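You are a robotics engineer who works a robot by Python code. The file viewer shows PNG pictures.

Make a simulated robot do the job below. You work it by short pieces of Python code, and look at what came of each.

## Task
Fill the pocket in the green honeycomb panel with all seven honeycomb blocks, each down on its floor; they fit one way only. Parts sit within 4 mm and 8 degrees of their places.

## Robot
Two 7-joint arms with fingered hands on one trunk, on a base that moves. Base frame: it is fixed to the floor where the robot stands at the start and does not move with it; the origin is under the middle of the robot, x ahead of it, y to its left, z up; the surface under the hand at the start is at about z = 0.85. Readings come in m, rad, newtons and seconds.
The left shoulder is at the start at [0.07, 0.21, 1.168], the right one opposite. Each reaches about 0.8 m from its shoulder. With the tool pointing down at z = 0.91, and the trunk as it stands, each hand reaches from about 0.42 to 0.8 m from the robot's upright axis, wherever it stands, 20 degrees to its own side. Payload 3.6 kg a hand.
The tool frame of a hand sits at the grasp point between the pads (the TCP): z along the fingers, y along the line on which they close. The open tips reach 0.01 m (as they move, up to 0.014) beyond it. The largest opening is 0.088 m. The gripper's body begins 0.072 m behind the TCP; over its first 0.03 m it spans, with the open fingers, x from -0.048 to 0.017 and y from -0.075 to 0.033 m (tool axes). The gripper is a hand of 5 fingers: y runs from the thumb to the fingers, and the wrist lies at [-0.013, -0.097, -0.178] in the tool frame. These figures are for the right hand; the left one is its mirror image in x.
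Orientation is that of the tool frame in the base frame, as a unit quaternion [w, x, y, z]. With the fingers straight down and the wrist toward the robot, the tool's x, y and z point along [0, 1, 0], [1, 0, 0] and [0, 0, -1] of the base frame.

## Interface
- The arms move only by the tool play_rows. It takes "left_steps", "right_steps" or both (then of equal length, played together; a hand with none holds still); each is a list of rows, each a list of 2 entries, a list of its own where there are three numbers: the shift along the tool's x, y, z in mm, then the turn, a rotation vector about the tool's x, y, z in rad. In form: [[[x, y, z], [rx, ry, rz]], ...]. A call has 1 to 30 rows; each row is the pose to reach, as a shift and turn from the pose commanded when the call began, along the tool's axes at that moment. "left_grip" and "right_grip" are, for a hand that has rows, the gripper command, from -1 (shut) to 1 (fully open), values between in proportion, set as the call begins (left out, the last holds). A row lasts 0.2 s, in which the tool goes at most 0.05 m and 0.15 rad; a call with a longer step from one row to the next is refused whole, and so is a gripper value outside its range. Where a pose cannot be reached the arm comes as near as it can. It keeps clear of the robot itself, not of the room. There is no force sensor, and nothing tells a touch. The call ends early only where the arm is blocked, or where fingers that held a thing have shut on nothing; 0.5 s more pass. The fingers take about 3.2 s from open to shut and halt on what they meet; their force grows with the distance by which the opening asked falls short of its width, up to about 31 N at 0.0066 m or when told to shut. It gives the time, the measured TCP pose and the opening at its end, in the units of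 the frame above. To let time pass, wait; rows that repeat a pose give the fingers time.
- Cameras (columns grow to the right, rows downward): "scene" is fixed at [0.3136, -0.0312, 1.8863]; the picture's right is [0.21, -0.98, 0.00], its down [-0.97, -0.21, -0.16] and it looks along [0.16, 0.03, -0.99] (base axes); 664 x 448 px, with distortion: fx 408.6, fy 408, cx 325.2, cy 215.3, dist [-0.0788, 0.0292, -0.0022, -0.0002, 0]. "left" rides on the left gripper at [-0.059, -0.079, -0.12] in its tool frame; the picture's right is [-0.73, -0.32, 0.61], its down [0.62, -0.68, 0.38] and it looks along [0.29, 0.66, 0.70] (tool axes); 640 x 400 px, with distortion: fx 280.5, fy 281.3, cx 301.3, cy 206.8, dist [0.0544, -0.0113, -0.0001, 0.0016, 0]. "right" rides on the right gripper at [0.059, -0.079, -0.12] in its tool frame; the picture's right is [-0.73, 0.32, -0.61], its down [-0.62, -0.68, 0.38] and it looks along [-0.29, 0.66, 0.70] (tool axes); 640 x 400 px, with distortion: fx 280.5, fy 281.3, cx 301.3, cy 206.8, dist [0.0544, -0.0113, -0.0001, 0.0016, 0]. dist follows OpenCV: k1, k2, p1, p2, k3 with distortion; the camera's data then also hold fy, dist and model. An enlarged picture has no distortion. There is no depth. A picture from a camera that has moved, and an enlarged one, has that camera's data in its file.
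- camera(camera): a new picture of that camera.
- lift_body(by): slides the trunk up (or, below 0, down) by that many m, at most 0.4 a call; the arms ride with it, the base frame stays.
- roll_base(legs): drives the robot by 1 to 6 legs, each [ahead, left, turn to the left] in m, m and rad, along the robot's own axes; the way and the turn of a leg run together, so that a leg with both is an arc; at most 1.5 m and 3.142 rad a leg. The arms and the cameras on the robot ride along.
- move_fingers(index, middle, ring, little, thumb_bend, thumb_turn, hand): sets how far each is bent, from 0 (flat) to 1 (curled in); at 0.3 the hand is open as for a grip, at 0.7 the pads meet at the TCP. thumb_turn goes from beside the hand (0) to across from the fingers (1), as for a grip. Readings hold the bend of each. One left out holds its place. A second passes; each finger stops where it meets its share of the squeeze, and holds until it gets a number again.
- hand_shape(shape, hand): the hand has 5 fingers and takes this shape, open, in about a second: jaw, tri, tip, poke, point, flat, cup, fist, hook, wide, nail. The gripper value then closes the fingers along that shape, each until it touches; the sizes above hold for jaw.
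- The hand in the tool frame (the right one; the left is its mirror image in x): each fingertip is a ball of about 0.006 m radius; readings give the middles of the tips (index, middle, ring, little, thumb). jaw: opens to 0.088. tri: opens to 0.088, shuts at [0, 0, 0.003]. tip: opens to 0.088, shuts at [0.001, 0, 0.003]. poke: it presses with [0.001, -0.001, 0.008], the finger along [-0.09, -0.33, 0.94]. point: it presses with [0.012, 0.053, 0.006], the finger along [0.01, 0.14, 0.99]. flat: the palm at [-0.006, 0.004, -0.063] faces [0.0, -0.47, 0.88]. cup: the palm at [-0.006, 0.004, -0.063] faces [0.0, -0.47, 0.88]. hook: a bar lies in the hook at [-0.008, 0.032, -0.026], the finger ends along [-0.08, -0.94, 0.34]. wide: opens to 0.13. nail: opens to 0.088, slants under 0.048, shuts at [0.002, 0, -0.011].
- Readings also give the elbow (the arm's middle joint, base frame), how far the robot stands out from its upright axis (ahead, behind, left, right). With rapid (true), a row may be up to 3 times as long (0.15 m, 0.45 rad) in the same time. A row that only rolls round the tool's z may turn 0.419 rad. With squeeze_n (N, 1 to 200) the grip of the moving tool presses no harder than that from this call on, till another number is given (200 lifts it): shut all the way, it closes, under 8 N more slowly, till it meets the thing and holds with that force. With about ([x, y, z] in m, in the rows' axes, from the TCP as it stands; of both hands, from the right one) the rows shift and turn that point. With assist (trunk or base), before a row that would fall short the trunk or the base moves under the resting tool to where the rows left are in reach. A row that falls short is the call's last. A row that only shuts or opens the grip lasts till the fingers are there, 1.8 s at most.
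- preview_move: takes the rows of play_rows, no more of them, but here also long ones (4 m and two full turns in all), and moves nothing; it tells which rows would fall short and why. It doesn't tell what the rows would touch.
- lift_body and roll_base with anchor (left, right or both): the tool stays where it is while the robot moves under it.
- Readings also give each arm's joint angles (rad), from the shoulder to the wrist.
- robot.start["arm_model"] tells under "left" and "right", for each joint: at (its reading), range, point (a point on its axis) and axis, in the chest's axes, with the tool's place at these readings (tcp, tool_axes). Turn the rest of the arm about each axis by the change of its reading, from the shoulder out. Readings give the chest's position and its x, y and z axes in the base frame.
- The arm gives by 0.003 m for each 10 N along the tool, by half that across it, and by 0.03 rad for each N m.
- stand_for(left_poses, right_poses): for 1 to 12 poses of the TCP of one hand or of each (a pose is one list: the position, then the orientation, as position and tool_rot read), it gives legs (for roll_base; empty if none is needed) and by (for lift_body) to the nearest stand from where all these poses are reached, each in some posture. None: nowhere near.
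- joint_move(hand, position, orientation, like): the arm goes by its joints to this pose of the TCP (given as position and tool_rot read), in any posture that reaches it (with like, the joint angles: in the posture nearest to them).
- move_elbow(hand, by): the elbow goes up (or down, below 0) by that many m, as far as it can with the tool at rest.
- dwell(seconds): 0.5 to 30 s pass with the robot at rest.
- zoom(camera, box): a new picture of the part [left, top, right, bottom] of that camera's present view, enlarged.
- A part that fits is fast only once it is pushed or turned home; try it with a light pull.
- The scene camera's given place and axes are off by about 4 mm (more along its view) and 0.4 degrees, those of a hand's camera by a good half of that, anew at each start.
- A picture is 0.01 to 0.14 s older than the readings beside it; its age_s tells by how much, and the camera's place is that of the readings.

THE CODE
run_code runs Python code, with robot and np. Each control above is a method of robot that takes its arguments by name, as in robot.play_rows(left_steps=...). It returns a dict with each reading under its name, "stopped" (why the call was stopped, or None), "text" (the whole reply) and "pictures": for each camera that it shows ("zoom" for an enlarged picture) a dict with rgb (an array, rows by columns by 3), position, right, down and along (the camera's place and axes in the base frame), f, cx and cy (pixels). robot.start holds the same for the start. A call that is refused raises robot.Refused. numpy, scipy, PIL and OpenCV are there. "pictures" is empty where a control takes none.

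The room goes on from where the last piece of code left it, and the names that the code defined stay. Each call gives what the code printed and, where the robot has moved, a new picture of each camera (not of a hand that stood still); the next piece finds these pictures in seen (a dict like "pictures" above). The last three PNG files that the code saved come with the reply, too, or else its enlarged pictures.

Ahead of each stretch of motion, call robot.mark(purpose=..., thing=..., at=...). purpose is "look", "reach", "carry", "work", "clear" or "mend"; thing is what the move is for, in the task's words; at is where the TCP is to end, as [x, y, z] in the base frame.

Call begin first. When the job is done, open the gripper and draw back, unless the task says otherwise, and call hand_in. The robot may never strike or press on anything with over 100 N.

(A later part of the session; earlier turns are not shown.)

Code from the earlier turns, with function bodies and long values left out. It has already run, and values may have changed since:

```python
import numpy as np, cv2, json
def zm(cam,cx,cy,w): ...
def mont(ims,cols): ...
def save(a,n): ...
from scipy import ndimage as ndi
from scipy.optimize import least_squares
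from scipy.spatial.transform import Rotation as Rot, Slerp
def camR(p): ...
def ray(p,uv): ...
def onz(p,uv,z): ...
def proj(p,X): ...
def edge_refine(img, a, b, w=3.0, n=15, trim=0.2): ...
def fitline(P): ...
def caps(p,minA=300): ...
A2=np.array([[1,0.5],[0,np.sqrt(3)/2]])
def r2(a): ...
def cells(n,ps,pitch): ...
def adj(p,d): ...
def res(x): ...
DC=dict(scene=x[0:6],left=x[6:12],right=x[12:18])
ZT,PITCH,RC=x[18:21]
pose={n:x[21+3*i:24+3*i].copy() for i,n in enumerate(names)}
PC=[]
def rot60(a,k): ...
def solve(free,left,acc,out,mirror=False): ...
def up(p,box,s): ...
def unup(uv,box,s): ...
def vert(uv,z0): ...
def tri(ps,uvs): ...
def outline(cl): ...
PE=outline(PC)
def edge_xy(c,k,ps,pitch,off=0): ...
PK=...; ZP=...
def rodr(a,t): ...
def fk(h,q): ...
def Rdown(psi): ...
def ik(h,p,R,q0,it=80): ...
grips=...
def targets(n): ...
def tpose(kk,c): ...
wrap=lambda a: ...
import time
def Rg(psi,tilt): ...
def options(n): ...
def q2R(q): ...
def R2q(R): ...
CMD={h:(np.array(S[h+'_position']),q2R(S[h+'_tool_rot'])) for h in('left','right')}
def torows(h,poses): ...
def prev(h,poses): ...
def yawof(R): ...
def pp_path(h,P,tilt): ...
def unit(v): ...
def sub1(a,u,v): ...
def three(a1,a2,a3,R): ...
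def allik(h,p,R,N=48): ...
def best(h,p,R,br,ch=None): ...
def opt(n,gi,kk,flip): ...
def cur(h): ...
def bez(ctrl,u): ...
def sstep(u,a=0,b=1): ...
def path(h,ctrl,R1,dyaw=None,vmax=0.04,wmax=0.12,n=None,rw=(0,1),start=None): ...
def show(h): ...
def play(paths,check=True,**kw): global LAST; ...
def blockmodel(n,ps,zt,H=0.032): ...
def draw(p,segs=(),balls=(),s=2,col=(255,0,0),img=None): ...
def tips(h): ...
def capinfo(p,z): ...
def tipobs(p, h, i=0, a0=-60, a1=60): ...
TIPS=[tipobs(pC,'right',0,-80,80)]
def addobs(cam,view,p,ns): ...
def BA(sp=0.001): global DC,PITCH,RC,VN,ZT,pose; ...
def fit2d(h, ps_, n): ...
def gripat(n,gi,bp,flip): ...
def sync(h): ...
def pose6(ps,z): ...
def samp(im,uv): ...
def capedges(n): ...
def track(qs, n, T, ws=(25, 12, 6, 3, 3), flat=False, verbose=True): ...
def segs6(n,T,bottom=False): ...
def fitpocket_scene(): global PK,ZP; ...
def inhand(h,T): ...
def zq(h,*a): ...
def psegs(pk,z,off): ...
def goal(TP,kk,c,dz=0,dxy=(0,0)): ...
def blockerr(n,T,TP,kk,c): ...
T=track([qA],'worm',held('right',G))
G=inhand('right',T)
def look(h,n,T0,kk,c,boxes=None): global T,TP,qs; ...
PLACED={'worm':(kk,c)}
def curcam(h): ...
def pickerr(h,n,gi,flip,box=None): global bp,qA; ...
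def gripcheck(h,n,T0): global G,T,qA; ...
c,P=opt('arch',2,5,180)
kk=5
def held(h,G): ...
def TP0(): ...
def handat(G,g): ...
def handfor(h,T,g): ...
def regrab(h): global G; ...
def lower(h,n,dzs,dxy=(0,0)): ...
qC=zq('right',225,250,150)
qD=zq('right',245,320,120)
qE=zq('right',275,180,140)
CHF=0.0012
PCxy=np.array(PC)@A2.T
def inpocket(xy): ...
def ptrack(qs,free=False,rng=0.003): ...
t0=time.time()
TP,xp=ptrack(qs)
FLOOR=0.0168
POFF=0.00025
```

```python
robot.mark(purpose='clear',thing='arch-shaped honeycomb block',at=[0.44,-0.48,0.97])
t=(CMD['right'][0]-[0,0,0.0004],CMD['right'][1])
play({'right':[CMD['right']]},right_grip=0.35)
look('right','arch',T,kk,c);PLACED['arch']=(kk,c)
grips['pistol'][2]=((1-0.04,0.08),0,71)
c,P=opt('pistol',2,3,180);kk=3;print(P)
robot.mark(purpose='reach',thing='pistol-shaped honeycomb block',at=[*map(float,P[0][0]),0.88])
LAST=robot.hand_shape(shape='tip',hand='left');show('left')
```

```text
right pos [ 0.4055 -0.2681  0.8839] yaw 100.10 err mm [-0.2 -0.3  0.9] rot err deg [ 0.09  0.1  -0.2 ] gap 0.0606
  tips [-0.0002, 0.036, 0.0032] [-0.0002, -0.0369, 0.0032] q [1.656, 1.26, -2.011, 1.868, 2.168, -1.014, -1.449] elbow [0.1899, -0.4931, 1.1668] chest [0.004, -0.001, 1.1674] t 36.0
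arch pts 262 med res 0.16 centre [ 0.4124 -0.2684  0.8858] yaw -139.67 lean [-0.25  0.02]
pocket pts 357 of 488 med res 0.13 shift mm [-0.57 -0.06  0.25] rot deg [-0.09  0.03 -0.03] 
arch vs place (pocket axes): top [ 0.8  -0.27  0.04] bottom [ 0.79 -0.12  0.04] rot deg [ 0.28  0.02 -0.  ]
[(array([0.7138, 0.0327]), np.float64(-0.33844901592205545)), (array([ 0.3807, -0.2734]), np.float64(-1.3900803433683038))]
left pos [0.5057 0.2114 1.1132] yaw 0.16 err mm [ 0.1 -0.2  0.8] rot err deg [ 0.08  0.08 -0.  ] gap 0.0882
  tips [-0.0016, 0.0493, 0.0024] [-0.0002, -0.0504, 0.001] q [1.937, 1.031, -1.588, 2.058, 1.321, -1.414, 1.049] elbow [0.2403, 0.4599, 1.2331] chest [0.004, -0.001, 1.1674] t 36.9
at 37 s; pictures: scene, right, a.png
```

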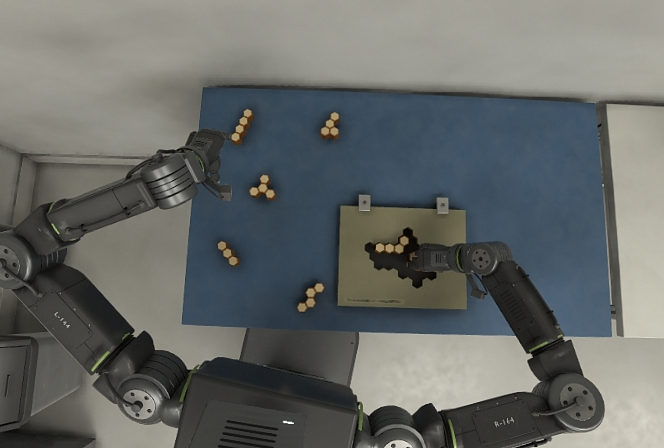

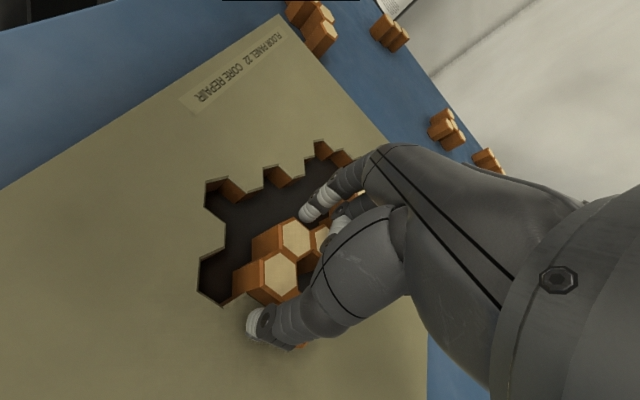

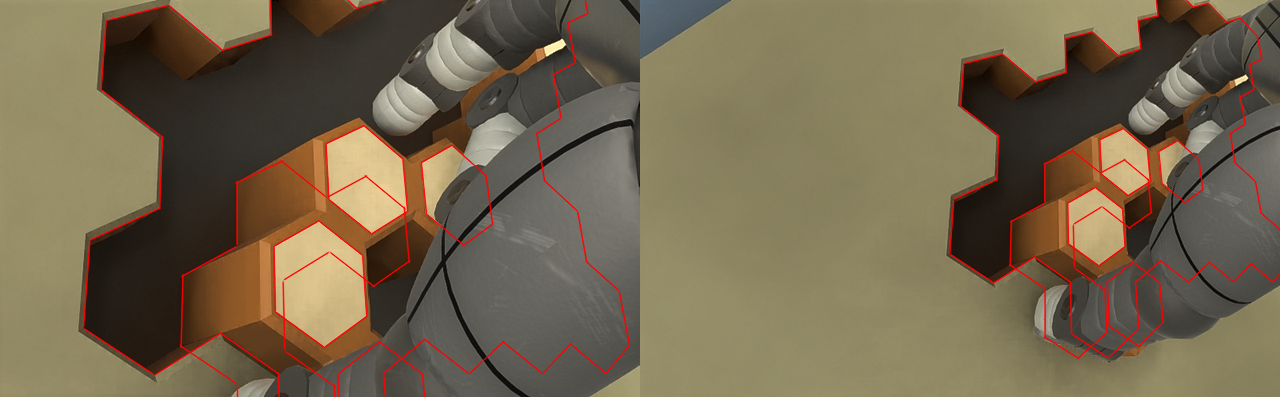

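```python
CMD['left']=(CMD['left'][0],Rdown(0))
xy,y=P[0];p0=CMD['right'][0]
pr=path('right',[p0+[0,0,0.06],p0+[0,0,0.09],np.array([0.45,-0.49,0.98])],Rdown(np.radians(50)),rw=(0.15,1),n=13)
pl=path('left',[np.array([0.62,0.11,1.03]),np.r_[xy,0.98],np.r_[xy,0.915]],Rdown(y),n=13)
play({'right':pr,'left':pl})
pA=zm('left',345,270,260);addobs('left','l1',pA,['pistol']);bp=fit2d('left',[pA],'pistol')
uv=proj(robot.camera(camera='left')['pictures']['left'],tips('left')[0][0])[0];pT=zm('left',*uv,110);TIPS.append(tipobs(pT,'left',0,-80,80))
save(draw(adj(pA,DC['left']),blockmodel('pistol',pose['pistol'],ZT),tips('left')),'a.png')
def survey():
    q=zq('scene',401,257,110);t,R=TP0();TPs=(t-[0,0,0.0007],R);segs=[];out={}
    for n,(k_,c_) in PLACED.items():
        T_=track([q],n,goal(TPs,k_,c_),ws=(6,3,2,2),flat=2,verbose=False);blockerr(n,T_,TPs,k_,c_);out[n]=T_
    save(draw(q,[]),'b.png');return out
sv=survey()
```

```text
right pos [ 0.4505 -0.4904  0.98  ] yaw 50.23 err mm [ 0.5 -0.4  0. ] rot err deg [-0.07  0.15  0.23] gap 0.0604
  tips [-0.0002, 0.036, 0.0032] [-0.0002, -0.0369, 0.0032] q [1.784, 1.541, -1.817, 1.454, 2.142, -1.194, -1.084] elbow [0.1084, -0.5172, 1.1695] chest [0.0028, -0.0014, 1.1682] t 40.7
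left pos [0.7128 0.0322 0.9141] yaw -19.38 err mm [-1.  -0.5 -0.9] rot err deg [0.19 0.13 0.01] gap 0.0882
  tips [-0.0004, 0.0487, 0.0026] [-0.0002, -0.0504, 0.001] q [1.504, 0.155, -1.738, 0.813, 1.377, -0.792, 0.445] elbow [0.3779, 0.2281, 1.1415] chest [0.0028, -0.0014, 1.1682] t 40.7
pistol 4 caps; shift [-1.76  1.18 -0.18  0.55] rms 0.3636908524196186
tip fit [-1.6276  2.2874  6.4767] 0.1579911100781981
worm vs place (pocket axes): top [-0.23 -1.15 -0.  ] bottom [-0.23 -1.15 -0.  ] rot deg [ 0.   0.  -1.5]
arch vs place (pocket axes): top [ 0.85 -0.22  0.  ] bottom [ 0.85 -0.22  0.  ] rot deg [-0.   -0.    0.01]
at 41 s; pictures: scene, right, left, a.png, b.png
```

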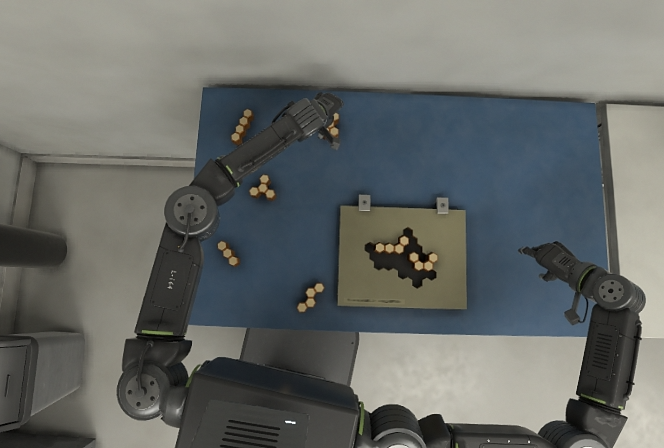

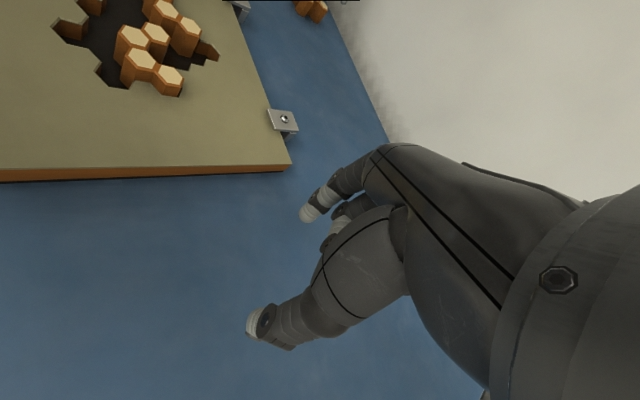

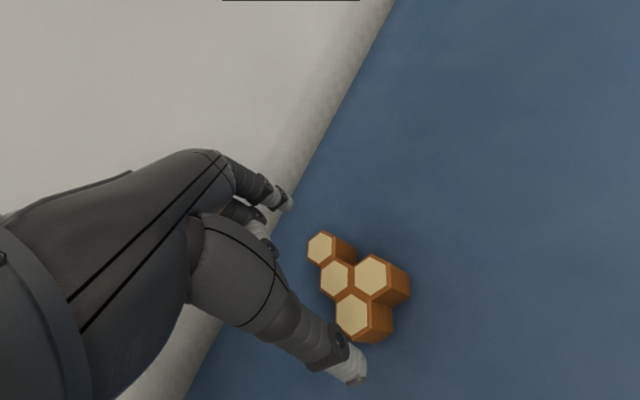

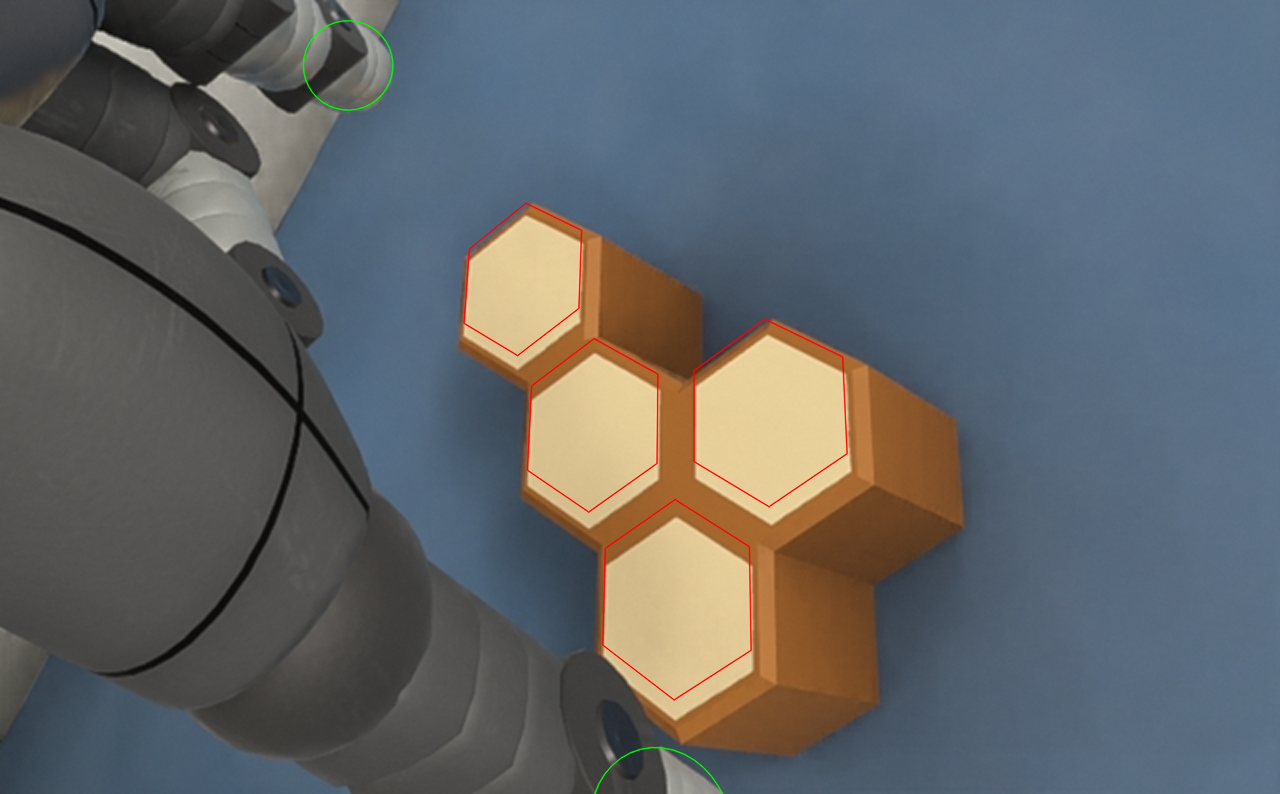

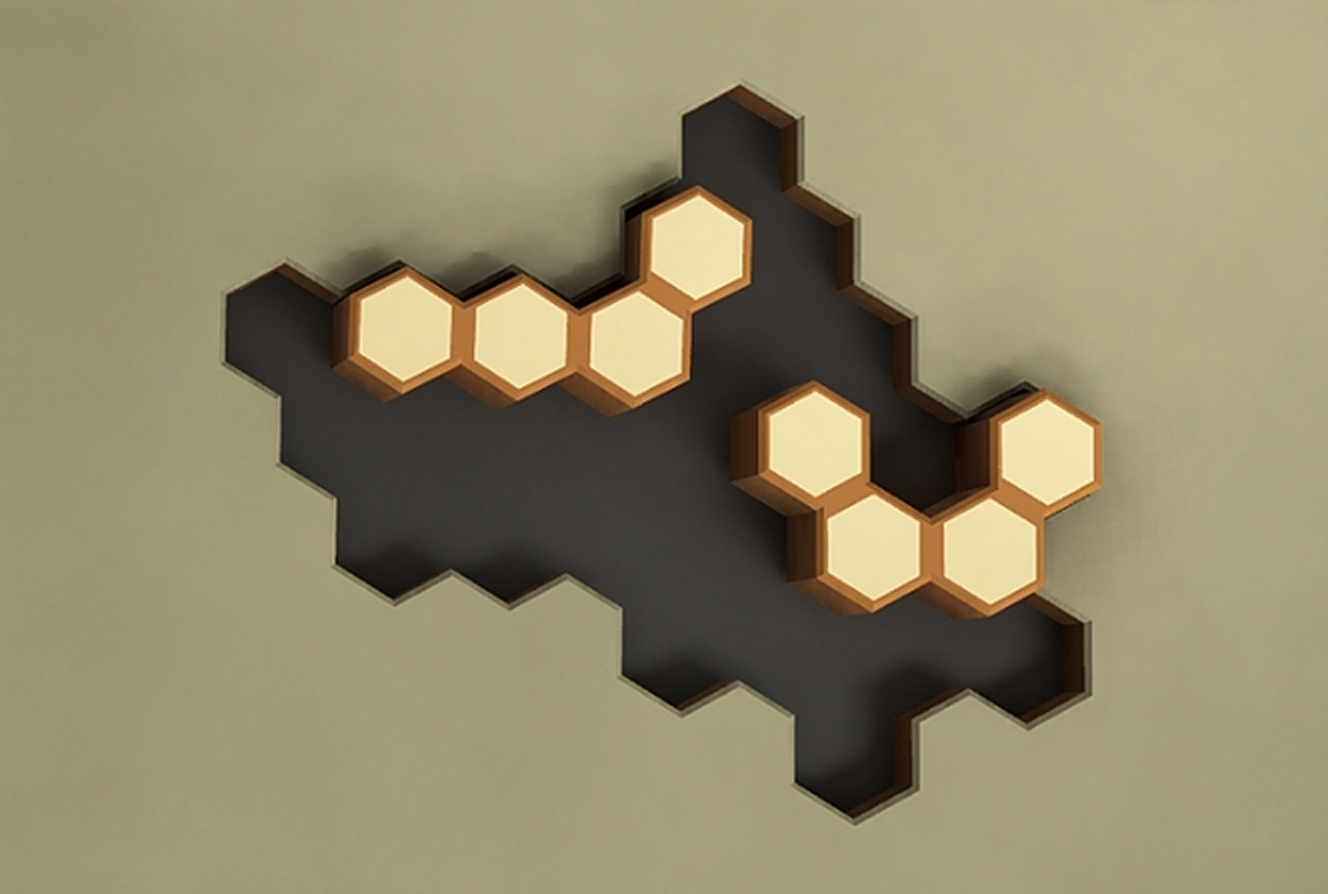

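```python
TIPS.pop()
uv=proj(robot.camera(camera='left')['pictures']['left'],tips('left')[1][0])[0];pT=zm('left',*uv,110)
save(draw(adj(pT,DC['left']),[],tips('left')),'b.png')
BA(sp=0.00002);fitpocket_scene()
bp=fit2d('left',[pA],'pistol');xy,y=gripat('pistol',2,bp,180)
e=curcam('left')[0]-CMD['left'][0];print(e)
play({'left':path('left',[np.r_[xy,0.90]-e*0.5,np.r_[xy,bp[3]-0.003]-e*0.5],Rdown(y),n=4)})
d=pickerr('left','pistol',2,180)
```

```text
0.7047607800756964
[[ 0.0077  0.0022 -0.0062  0.0015  0.0012 -0.0068]
 [ 0.0017 -0.0017  0.0012 -0.0009  0.0005 -0.0014]
 [ 0.0007  0.0003 -0.0008 -0.002  -0.0002 -0.0033]]
[881.8943  24.0084  10.9696] [0.6666 0.0179 0.0093 0.7341 0.576  1.5184]
['l1', 'left0', 'r1', 'r2', 'r3', 'r4', 'r5', 'right0']
[[-0.     -0.0008  0.0008  0.      0.0002 -0.0019]
 [ 0.0004  0.0004 -0.0005 -0.0003 -0.0001  0.0016]
 [ 0.0007  0.0004  0.0002  0.0012 -0.0007  0.0001]
 [ 0.001  -0.0005 -0.0002 -0.     -0.0003 -0.    ]
 [-0.0004 -0.0004 -0.0001 -0.0004  0.0013  0.0009]
 [-0.0004  0.0007 -0.0003 -0.0002  0.0003 -0.0008]
 [-0.0003  0.0006  0.0001 -0.0012  0.0004  0.    ]
 [-0.0003 -0.0001 -0.     -0.0003 -0.0009 -0.0011]]
bar4 [0.6968 0.2522] 168.48131669986705
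pistol [0.7369 0.0263] 160.58668730668853
arch [ 0.6662 -0.1154] 86.27946078424252
prop [0.5091 0.1638] 3.791828520119553
bar3 [0.3444 0.2289] -129.9055753710455
worm [0.3395 0.1151] -131.029576969637
wave [ 0.2961 -0.0301] 132.1495318897476
pocket [ 0.4146 -0.2182] -79.65687413896312 0.8703926758180675 0.23891997214173713
pistol 4 caps; shift [-0.91  0.64 -0.1   0.28] rms 0.35889491427315295
[-0.0024 -0.0004  0.    ]
left pos [0.7126 0.0319 0.8789] yaw -19.54 err mm [-1.4 -1.7 -0.3] rot err deg [ 0.19  0.13 -0.02] gap 0.0882
  tips [-0.0004, 0.0487, 0.0026] [-0.0002, -0.0504, 0.001] q [1.436, 0.129, -1.733, 0.747, 1.356, -0.74, 0.419] elbow [0.3747, 0.2202, 1.1212] chest [0.0029, -0.0015, 1.1682] t 41.9
pistol pts 178 med res 0.12 centre [0.7094 0.0302 0.8823] yaw 160.67 lean [ 0. -0.]
grip point (top) from TCP, hand-yaw axes mm [ 0.32  0.94 -1.84] yaw err 0.045909498245420906
at 42 s; pictures: scene, left, b.png, a.png
```

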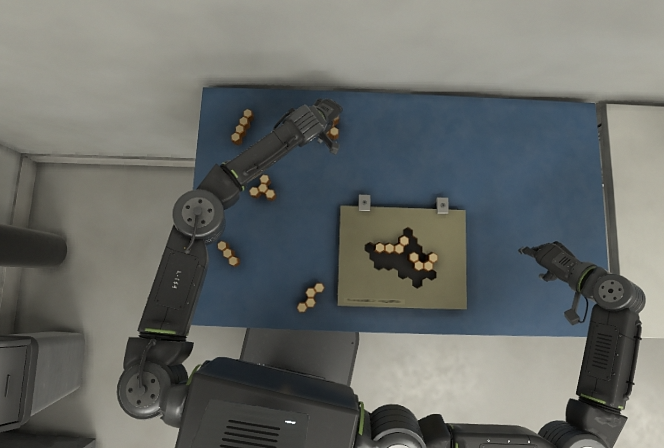

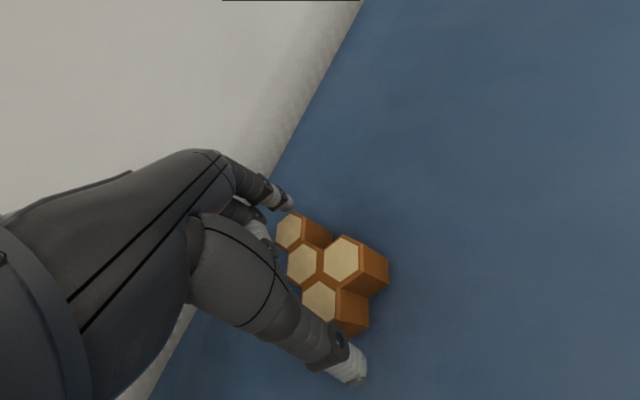

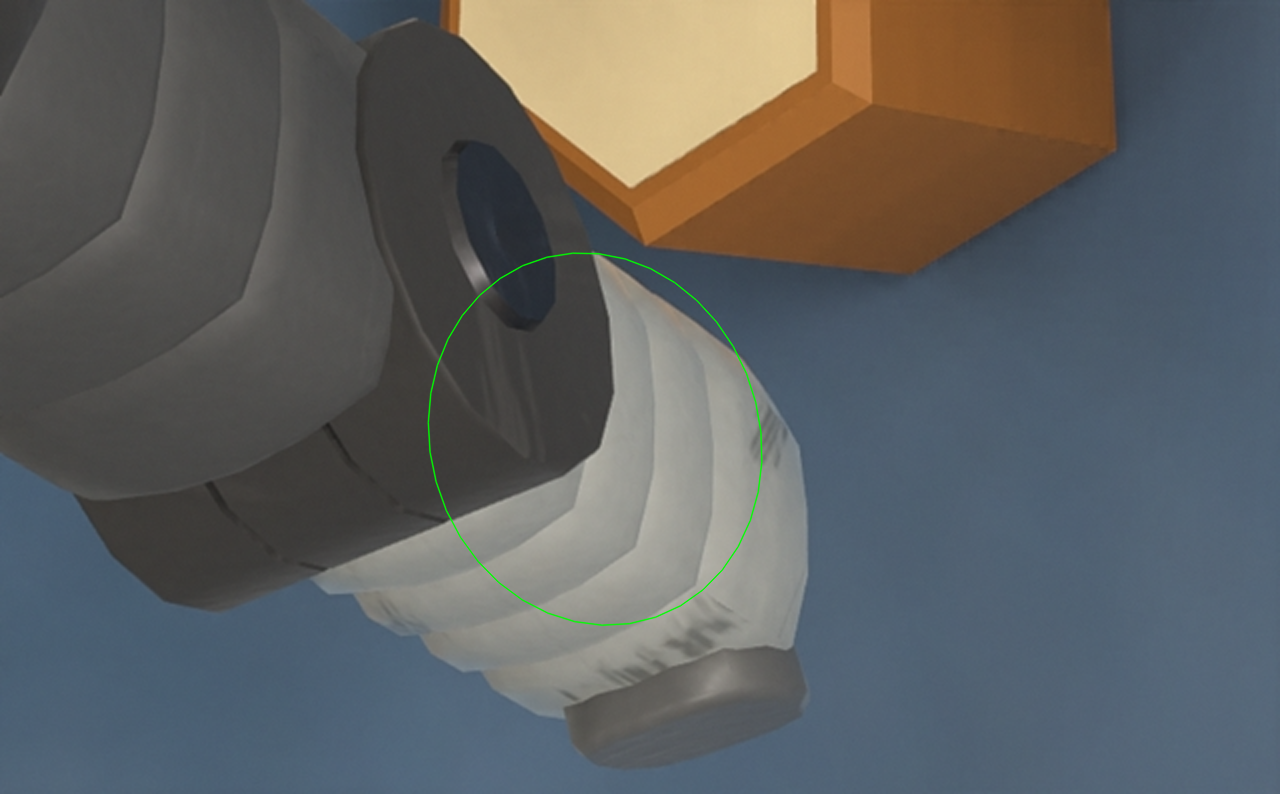

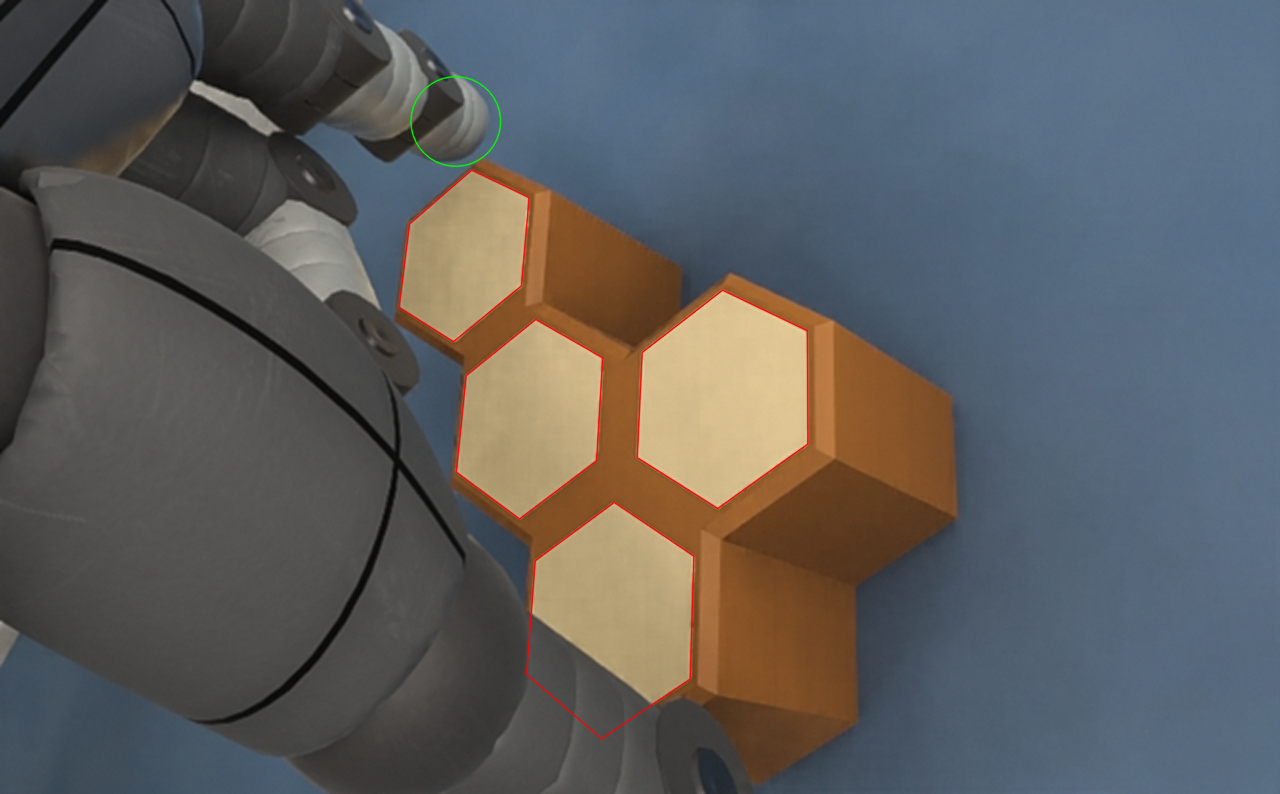

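```python
def tips(h):
    p,R=curcam(h);return [(p+R@np.array(LAST[h+'_fingertips'][i]),0.006) for i in(0,4)]
def closeon(h,n,d,depth=0.0032,sq=14):
    t=(CMD[h][0]+d-[0,0,depth]+CMD[h][1][:,1]*0.0006,CMD[h][1])
    play({h:[t,t,t,t]},**{h+'_grip':-1},squeeze_n=sq);gripcheck(h,n,pose6(bp,bp[3]))
closeon('left','pistol',d,0.0033)
```

```text
left pos [0.7137 0.034  0.8782] yaw -19.54 err mm [-1.9  0.6  0.5] rot err deg [ 0.25  0.04 -0.02] gap 0.0663
  tips [-0.0005, 0.0383, 0.0042] [-0.0002, -0.0389, 0.0033] q [1.429, 0.117, -1.728, 0.719, 1.365, -0.737, 0.398] elbow [0.3741, 0.2176, 1.1195] chest [0.0029, -0.0014, 1.1682] t 43.3
pistol pts 176 med res 0.10 centre [0.7093 0.0315 0.882 ] yaw 160.99 lean [ 0.09 -0.35]
TCP in block [23.   2.4 -4. ] tips [array([-15.3,   3.1,  -8.2]), array([61.9,  2.3, -7.4])]
at 43 s; pictures: scene, left, a.png
```

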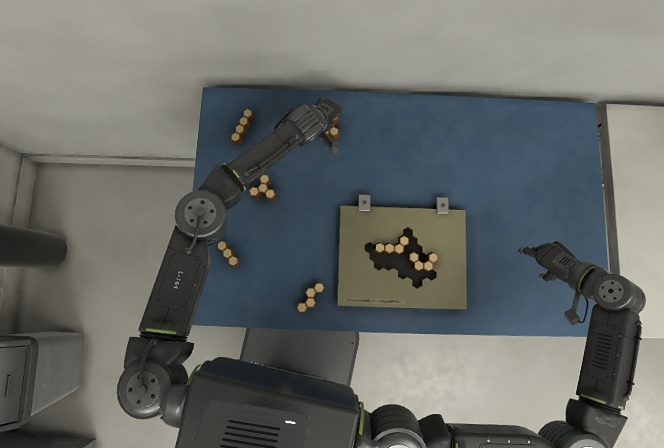

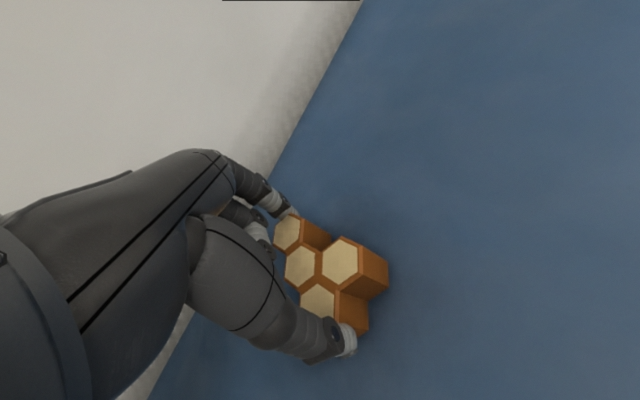

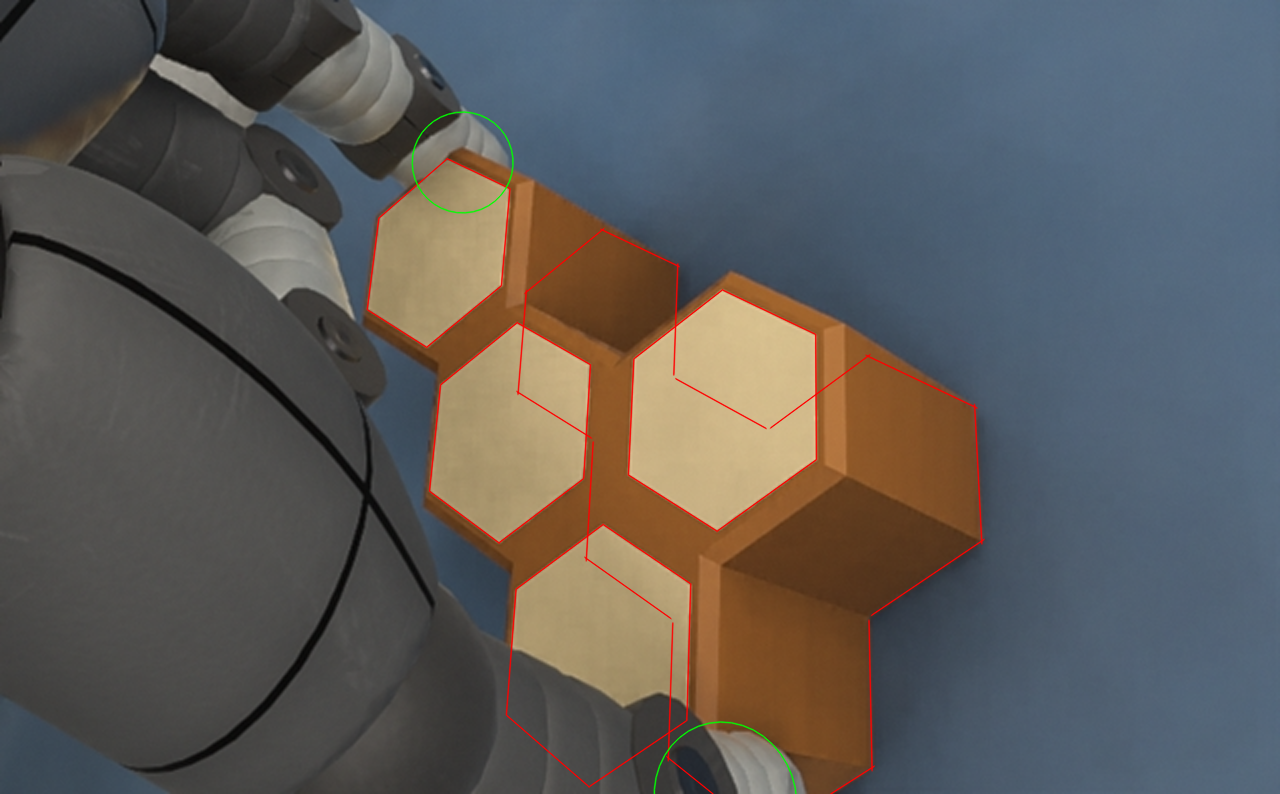

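```python
def carry(h,n,label,dz=0.037,dyaw=None):
    p1,R1=handat(G,goal(TP0(),kk,c,dz));p0=CMD[h][0]
    robot.mark(purpose='carry',thing=label,at=[*map(float,p1-[0,0,dz])])
    pth=path(h,[p0+[0,0,0.06],p0+[0,0,0.08],(p0+p1)/2+[0,0,0.06],p1+[0,0,0.045],p1+[0,0,0.025],p1],R1,dyaw=dyaw,vmax=0.038,wmax=0.135,rw=(0.08,0.88))
    print(len(pth),np.array([np.r_[p,np.degrees(yawof(R))] for p,R in pth])[[0,1,2,3,-4,-3,-2,-1]])
    play({h:pth});look(h,n,held(h,G),kk,c)
carry('left','pistol','pistol-shaped honeycomb block')
```

```text
16 [[  0.7155   0.0333   0.8898 -19.5173]
 [  0.7109   0.0291   0.9129 -19.9466]
 [  0.6892   0.0091   0.933  -24.7589]
 [  0.6633  -0.0146   0.942  -30.2502]
 [  0.4232  -0.2349   0.9495 -74.3347]
 [  0.3969  -0.259    0.943  -78.7945]
 [  0.3818  -0.2728   0.931  -80.0708]
 [  0.3802  -0.2743   0.9193 -80.0708]]
left pos [ 0.3785 -0.2744  0.9196] yaw -80.13 err mm [-1.7 -0.1  0.3] rot err deg [ 0.22 -0.04 -0.06] gap 0.0658
  tips [-0.0005, 0.0383, 0.0042] [-0.0004, -0.0406, 0.0006] q [1.401, -0.211, -1.625, 1.407, 1.236, -0.899, 0.291] elbow [0.3604, 0.1176, 1.1148] chest [0.0014, -0.004, 1.1687] t 47.2
pistol pts 349 med res 0.11 centre [ 0.3753 -0.2711  0.9248] yaw 99.80 lean [ 0.01 -0.26]
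pocket pts 184 of 253 med res 0.16 shift mm [-0.26  1.13  0.37] rot deg [-0.13  0.09  0.02] 
pistol vs place (pocket axes): top [ 1.15 -1.43 38.62] bottom [ 0.95 -1.34 38.62] rot deg [ 0.15  0.36 -0.57]
at 47 s; pictures: scene, left, a.png
```

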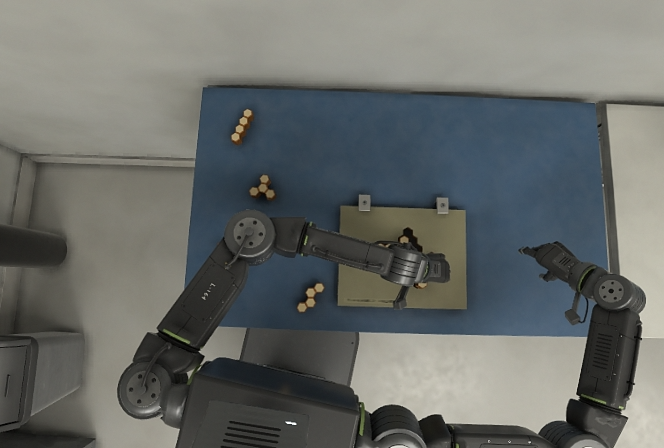

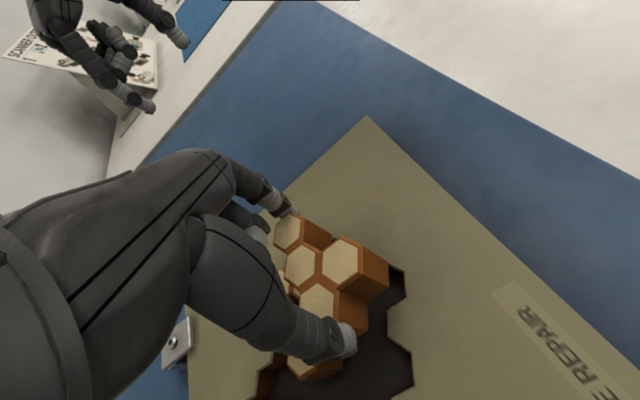

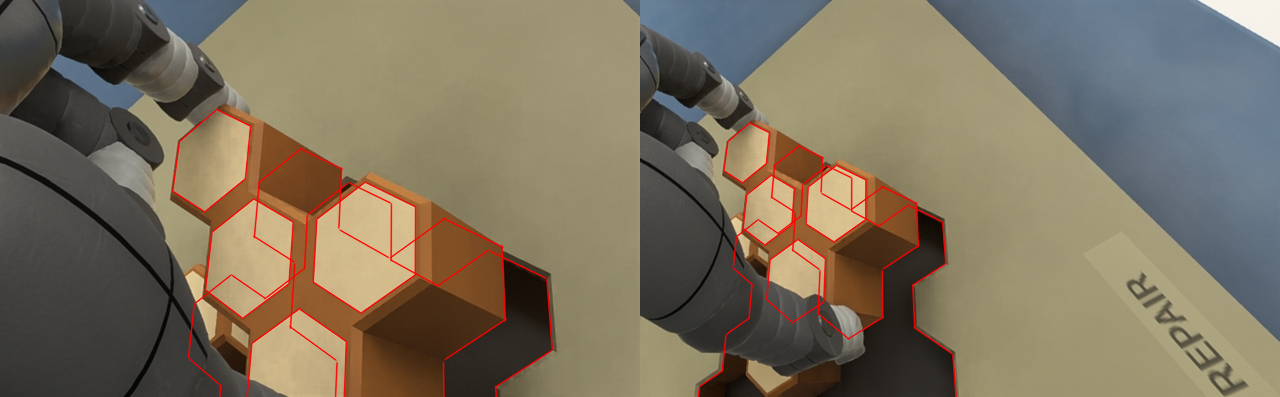

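```python
BOX={'right':[(280,245,220),(200,260,360),(330,340,200)],'left':[(330,265,220),(370,290,350),(390,340,190),(280,350,160)]}
def look(h,n,T0,kk,c,boxes=None):
    global T,TP,qs
    qs=[zq(h,*b) for b in (boxes or BOX[h])]
    T=track(qs[:2],n,T0);TP,xp=ptrack(qs);blockerr(n,T,TP,kk,c)
    save(mont([draw(q,segs6(n,T,True)+[(TP[0]+TP[1]@a,TP[0]+TP[1]@b) for a,b in psegs(np.zeros(3),0,POFF)],s=1) for q in qs[:2]],2),'a.png')
look('left','pistol',T,kk,c)
lower('left','pistol',[35,29,23,19.3],(0.35,-0.75))
```

```text
pistol pts 358 med res 0.12 centre [ 0.3753 -0.2711  0.9247] yaw 99.79 lean [ 0.03 -0.28]
pocket pts 269 of 343 med res 0.18 shift mm [-0.28  1.14  0.35] rot deg [-0.15  0.06  0.02] 
pistol vs place (pocket axes): top [ 1.2  -1.37 38.62] bottom [ 0.97 -1.32 38.62] rot deg [ 0.1   0.42 -0.58]
NOT PLAYED left hand would fall short: row 1, 2, 3, 4 (row 1: joint 2 at its end (1 is at the shoulder); short by 0.732 m and 0.017 rad; no clear posture reaches the last pose from here; it does with the base 0.0 m ahead and -0.6 to the left; with assist the robot looks for a place from which the rows are in reach)
left fingertips at the last pose, as now bent (base frame): [[-0.287, -0.791, 0.9], [-0.287, -0.75, 0.952], [-0.273, -0.745, 0.958], [-0.264, -0.742, 0.962], [-0.301, -0.714, 0.901]]
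Traceback (most recent call last):
  File "code41", line 9, in <module>
    lower('left','pistol',[35,29,23,19.3],(0.35,-0.75))
    ~~~~~^^^^^^^^^^^^^^^^^^^^^^^^^^^^^^^^^^^^^^^^^^^^^^
  File "code32", line 9, in lower
    play({h:[(p1+[0,0,d/1000],R1) for d in dzs]})
    ~~~~^^^^^^^^^^^^^^^^^^^^^^^^^^^^^^^^^^^^^^^^^
  File "code13", line 28, in play
    if not r['text'].startswith('every'): print('NOT PLAYED',r['text']); raise RuntimeError('preview')
                                                                         ^^^^^^^^^^^^^^^^^^^^^^^^^^^^^
RuntimeError: preview
at 47 s; pictures: scene, a.png
```

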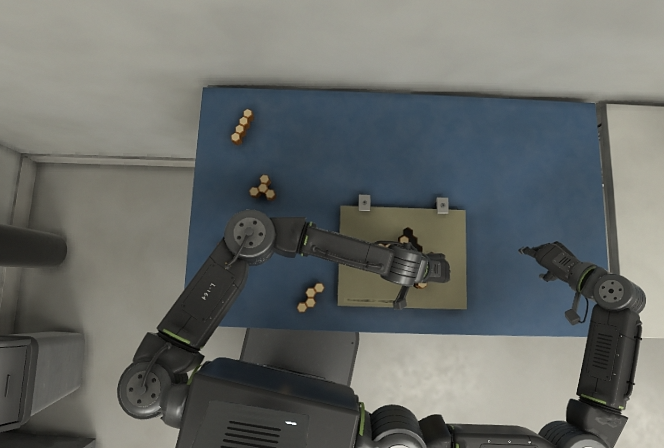

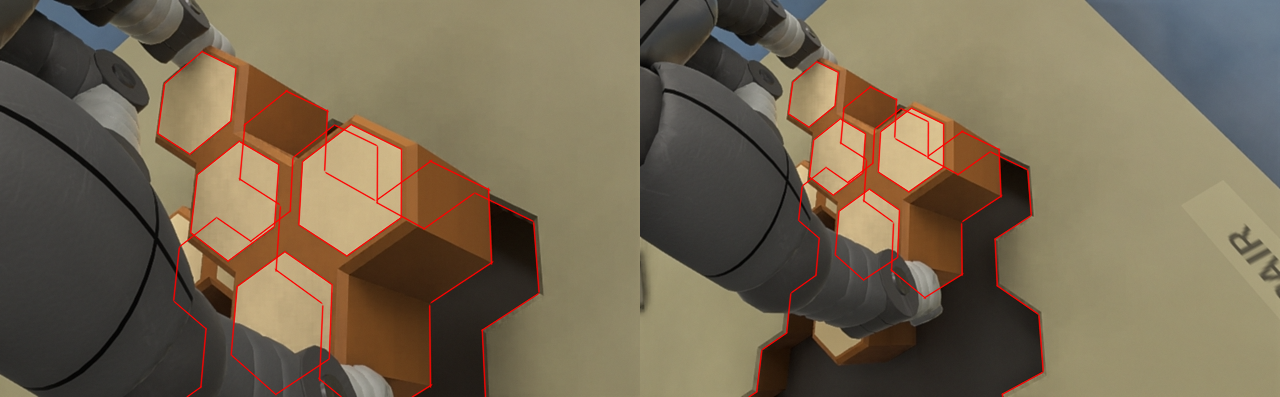

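```python
def lower(h,n,dzs,dxy=(0,0)):
    regrab(h);p1,R1=handfor(h,T,goal(TP,kk,c,0,np.array(dxy)/1000))
    assert np.linalg.norm((p1-CMD[h][0])[:2])<0.006 and Rot.from_matrix(R1@CMD[h][1].T).magnitude()<0.12
    play({h:[(p1+[0,0,d/1000],R1) for d in dzs]})
    look(h,n,held(h,G),kk,c)
lower('left','pistol',[35,29,23,19.3],(0.35,-0.75))
```

```text
left pos [ 0.3799 -0.2738  0.8992] yaw -79.67 err mm [-0.7 -0.3 -0.8] rot err deg [ 0.09 -0.23 -0.18] gap 0.0658
  tips [-0.0005, 0.0383, 0.0042] [-0.0004, -0.0406, 0.0006] q [1.319, -0.206, -1.606, 1.395, 1.157, -0.909, 0.279] elbow [0.3559, 0.1198, 1.0946] chest [0.0023, -0.0032, 1.1677] t 48.6
pistol pts 358 med res 0.12 centre [ 0.3766 -0.2696  0.9042] yaw 100.28 lean [-0.07  0.09]
pocket pts 251 of 367 med res 0.19 shift mm [0.5  2.73 0.01] rot deg [-0.05  0.03 -0.  ] 
pistol vs place (pocket axes): top [ 1.34 -0.82 18.49] bottom [ 1.37 -0.77 18.49] rot deg [ 0.09 -0.06 -0.06]
at 49 s; pictures: scene, left, a.png
```

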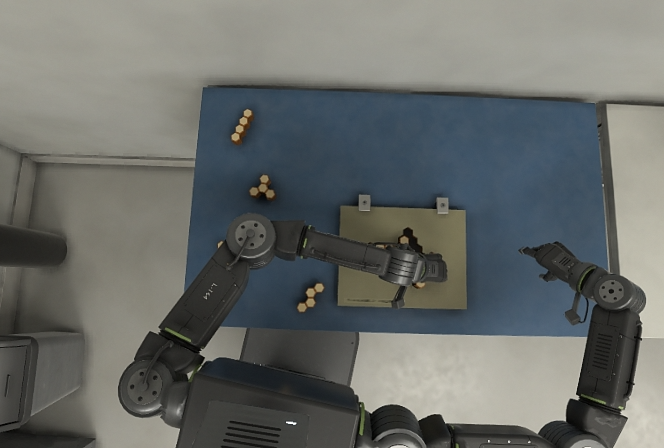

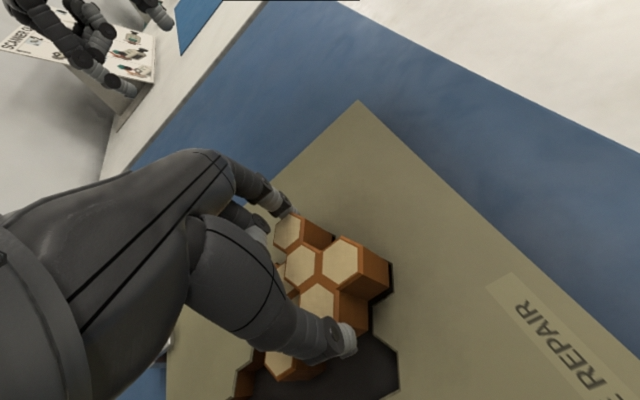

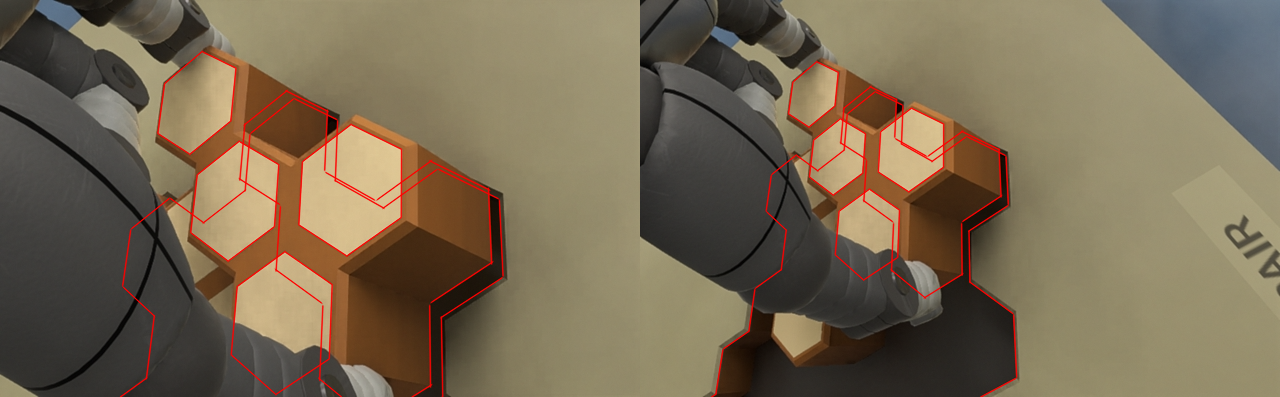

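```python
ptrack.__defaults__=(False,0.0044)
TP,xp=ptrack(qs);blockerr('pistol',T,TP,kk,c)
lower('left','pistol',[18,16,12.5,8,3.5,0.8],(0.1,-0.45))
```

```text
pocket pts 251 of 367 med res 0.19 shift mm [0.5  2.73 0.01] rot deg [-0.05  0.03 -0.  ] 
pistol vs place (pocket axes): top [ 1.34 -0.82 18.49] bottom [ 1.37 -0.77 18.49] rot deg [ 0.09 -0.06 -0.06]
left pos [ 0.3794 -0.2731  0.8834] yaw -79.56 err mm [-1.3 -0.9  1.1] rot err deg [ 0.16 -0.32 -0.13] gap 0.0658
  tips [-0.0005, 0.0383, 0.0042] [-0.0004, -0.0406, 0.0006] q [1.29, -0.202, -1.625, 1.382, 1.134, -0.887, 0.272] elbow [0.3523, 0.1206, 1.0813] chest [0.0023, -0.0032, 1.1677] t 50.2
pistol pts 361 med res 0.12 centre [ 0.3756 -0.2689  0.8878] yaw 100.30 lean [-0.03  0.09]
pocket pts 293 of 367 med res 0.17 shift mm [-0.84  1.63  0.06] rot deg [-0.04  0.05  0.01] 
pistol vs place (pocket axes): top [-0.4  -0.13  2.1 ] bottom [-0.37 -0.1   2.1 ] rot deg [ 0.07 -0.06 -0.05]
at 50 s; pictures: scene, left, a.png
```

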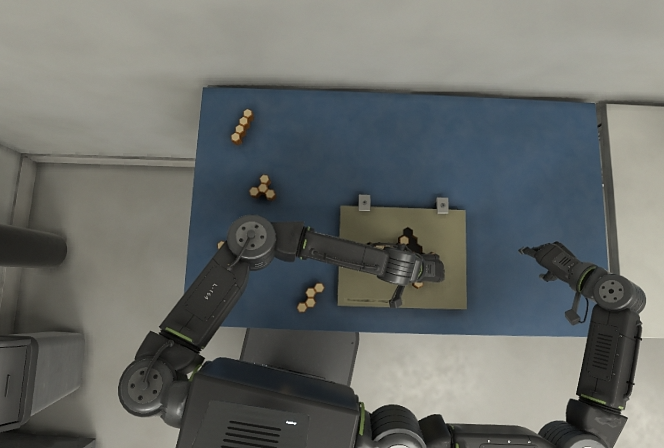

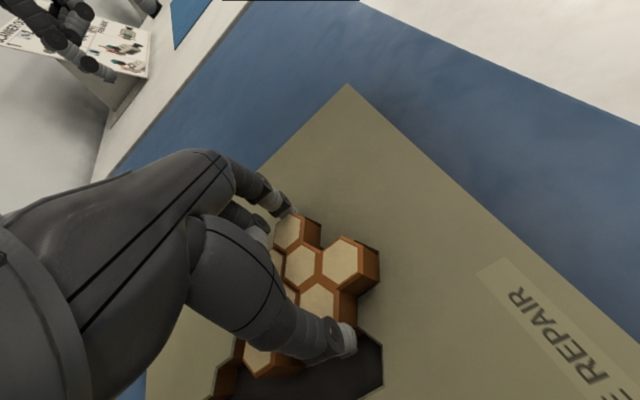

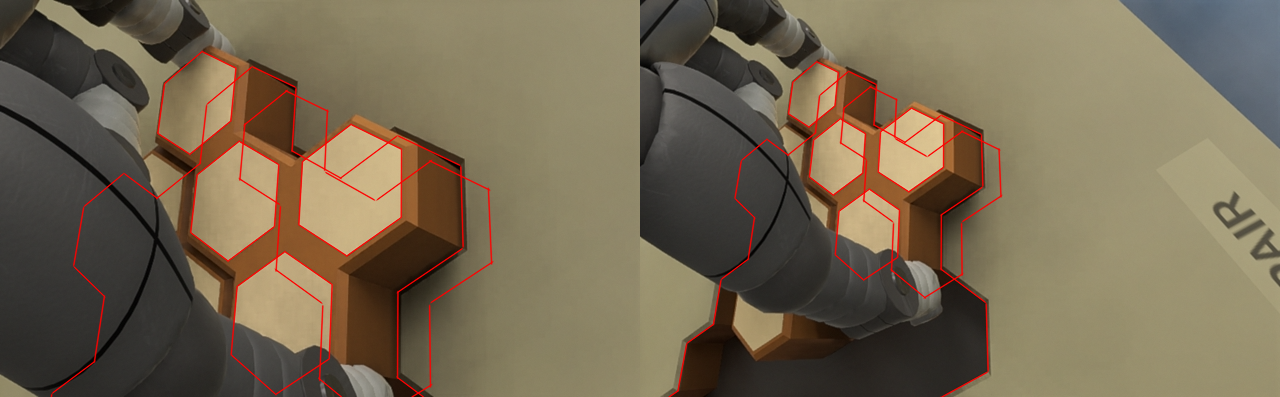

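```python
lower('left','pistol',[0.7],(0.1,-0.35))
def release(h,n,label,g):
    p=CMD[h][0];robot.mark(purpose='clear',thing=label,at=[float(p[0]),float(p[1]),0.93])
    play({h:[CMD[h]]},**{h+'_grip':g});look(h,n,T,kk,c);PLACED[n]=(kk,c)
release('left','pistol','pistol-shaped honeycomb block',0.86)
```

```text
left pos [ 0.3806 -0.2731  0.8813] yaw -79.09 err mm [-0.  -0.4  0.5] rot err deg [-0.07  0.28  0.28] gap 0.0658
  tips [-0.0005, 0.0383, 0.0042] [-0.0004, -0.0406, 0.0006] q [1.285, -0.204, -1.625, 1.375, 1.136, -0.885, 0.278] elbow [0.3515, 0.1197, 1.0847] chest [0.0023, -0.0032, 1.1677] t 50.8
pistol pts 360 med res 0.11 centre [ 0.3759 -0.2691  0.8871] yaw 100.72 lean [0.19 0.07]
pocket pts 287 of 377 med res 0.15 shift mm [-0.15  2.02  1.14] rot deg [-0.    0.14 -0.03] 
pistol vs place (pocket axes): top [ 0.11 -0.61  0.27] bottom [ 0.14 -0.64  0.27] rot deg [-0.06 -0.05  0.41]
left pos [ 0.3806 -0.2731  0.8813] yaw -79.09 err mm [-0.  -0.4  0.5] rot err deg [-0.07  0.28  0.28] gap 0.078
  tips [-0.0004, 0.0472, 0.0033] [0.0001, -0.0463, 0.0012] q [1.285, -0.204, -1.625, 1.375, 1.136, -0.885, 0.278] elbow [0.3515, 0.1197, 1.0847] chest [0.0023, -0.0032, 1.1677] t 52.5
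pistol pts 362 med res 0.13 centre [ 0.3759 -0.2691  0.8869] yaw 100.86 lean [0.13 0.03]
pocket pts 297 of 380 med res 0.17 shift mm [-0.19  2.04  1.17] rot deg [-0.04  0.15 -0.03] 
pistol vs place (pocket axes): top [ 0.08 -0.6  -0.02] bottom [ 0.08 -0.59 -0.02] rot deg [0.03 0.01 0.54]
at 53 s; pictures: scene, left, a.png
```

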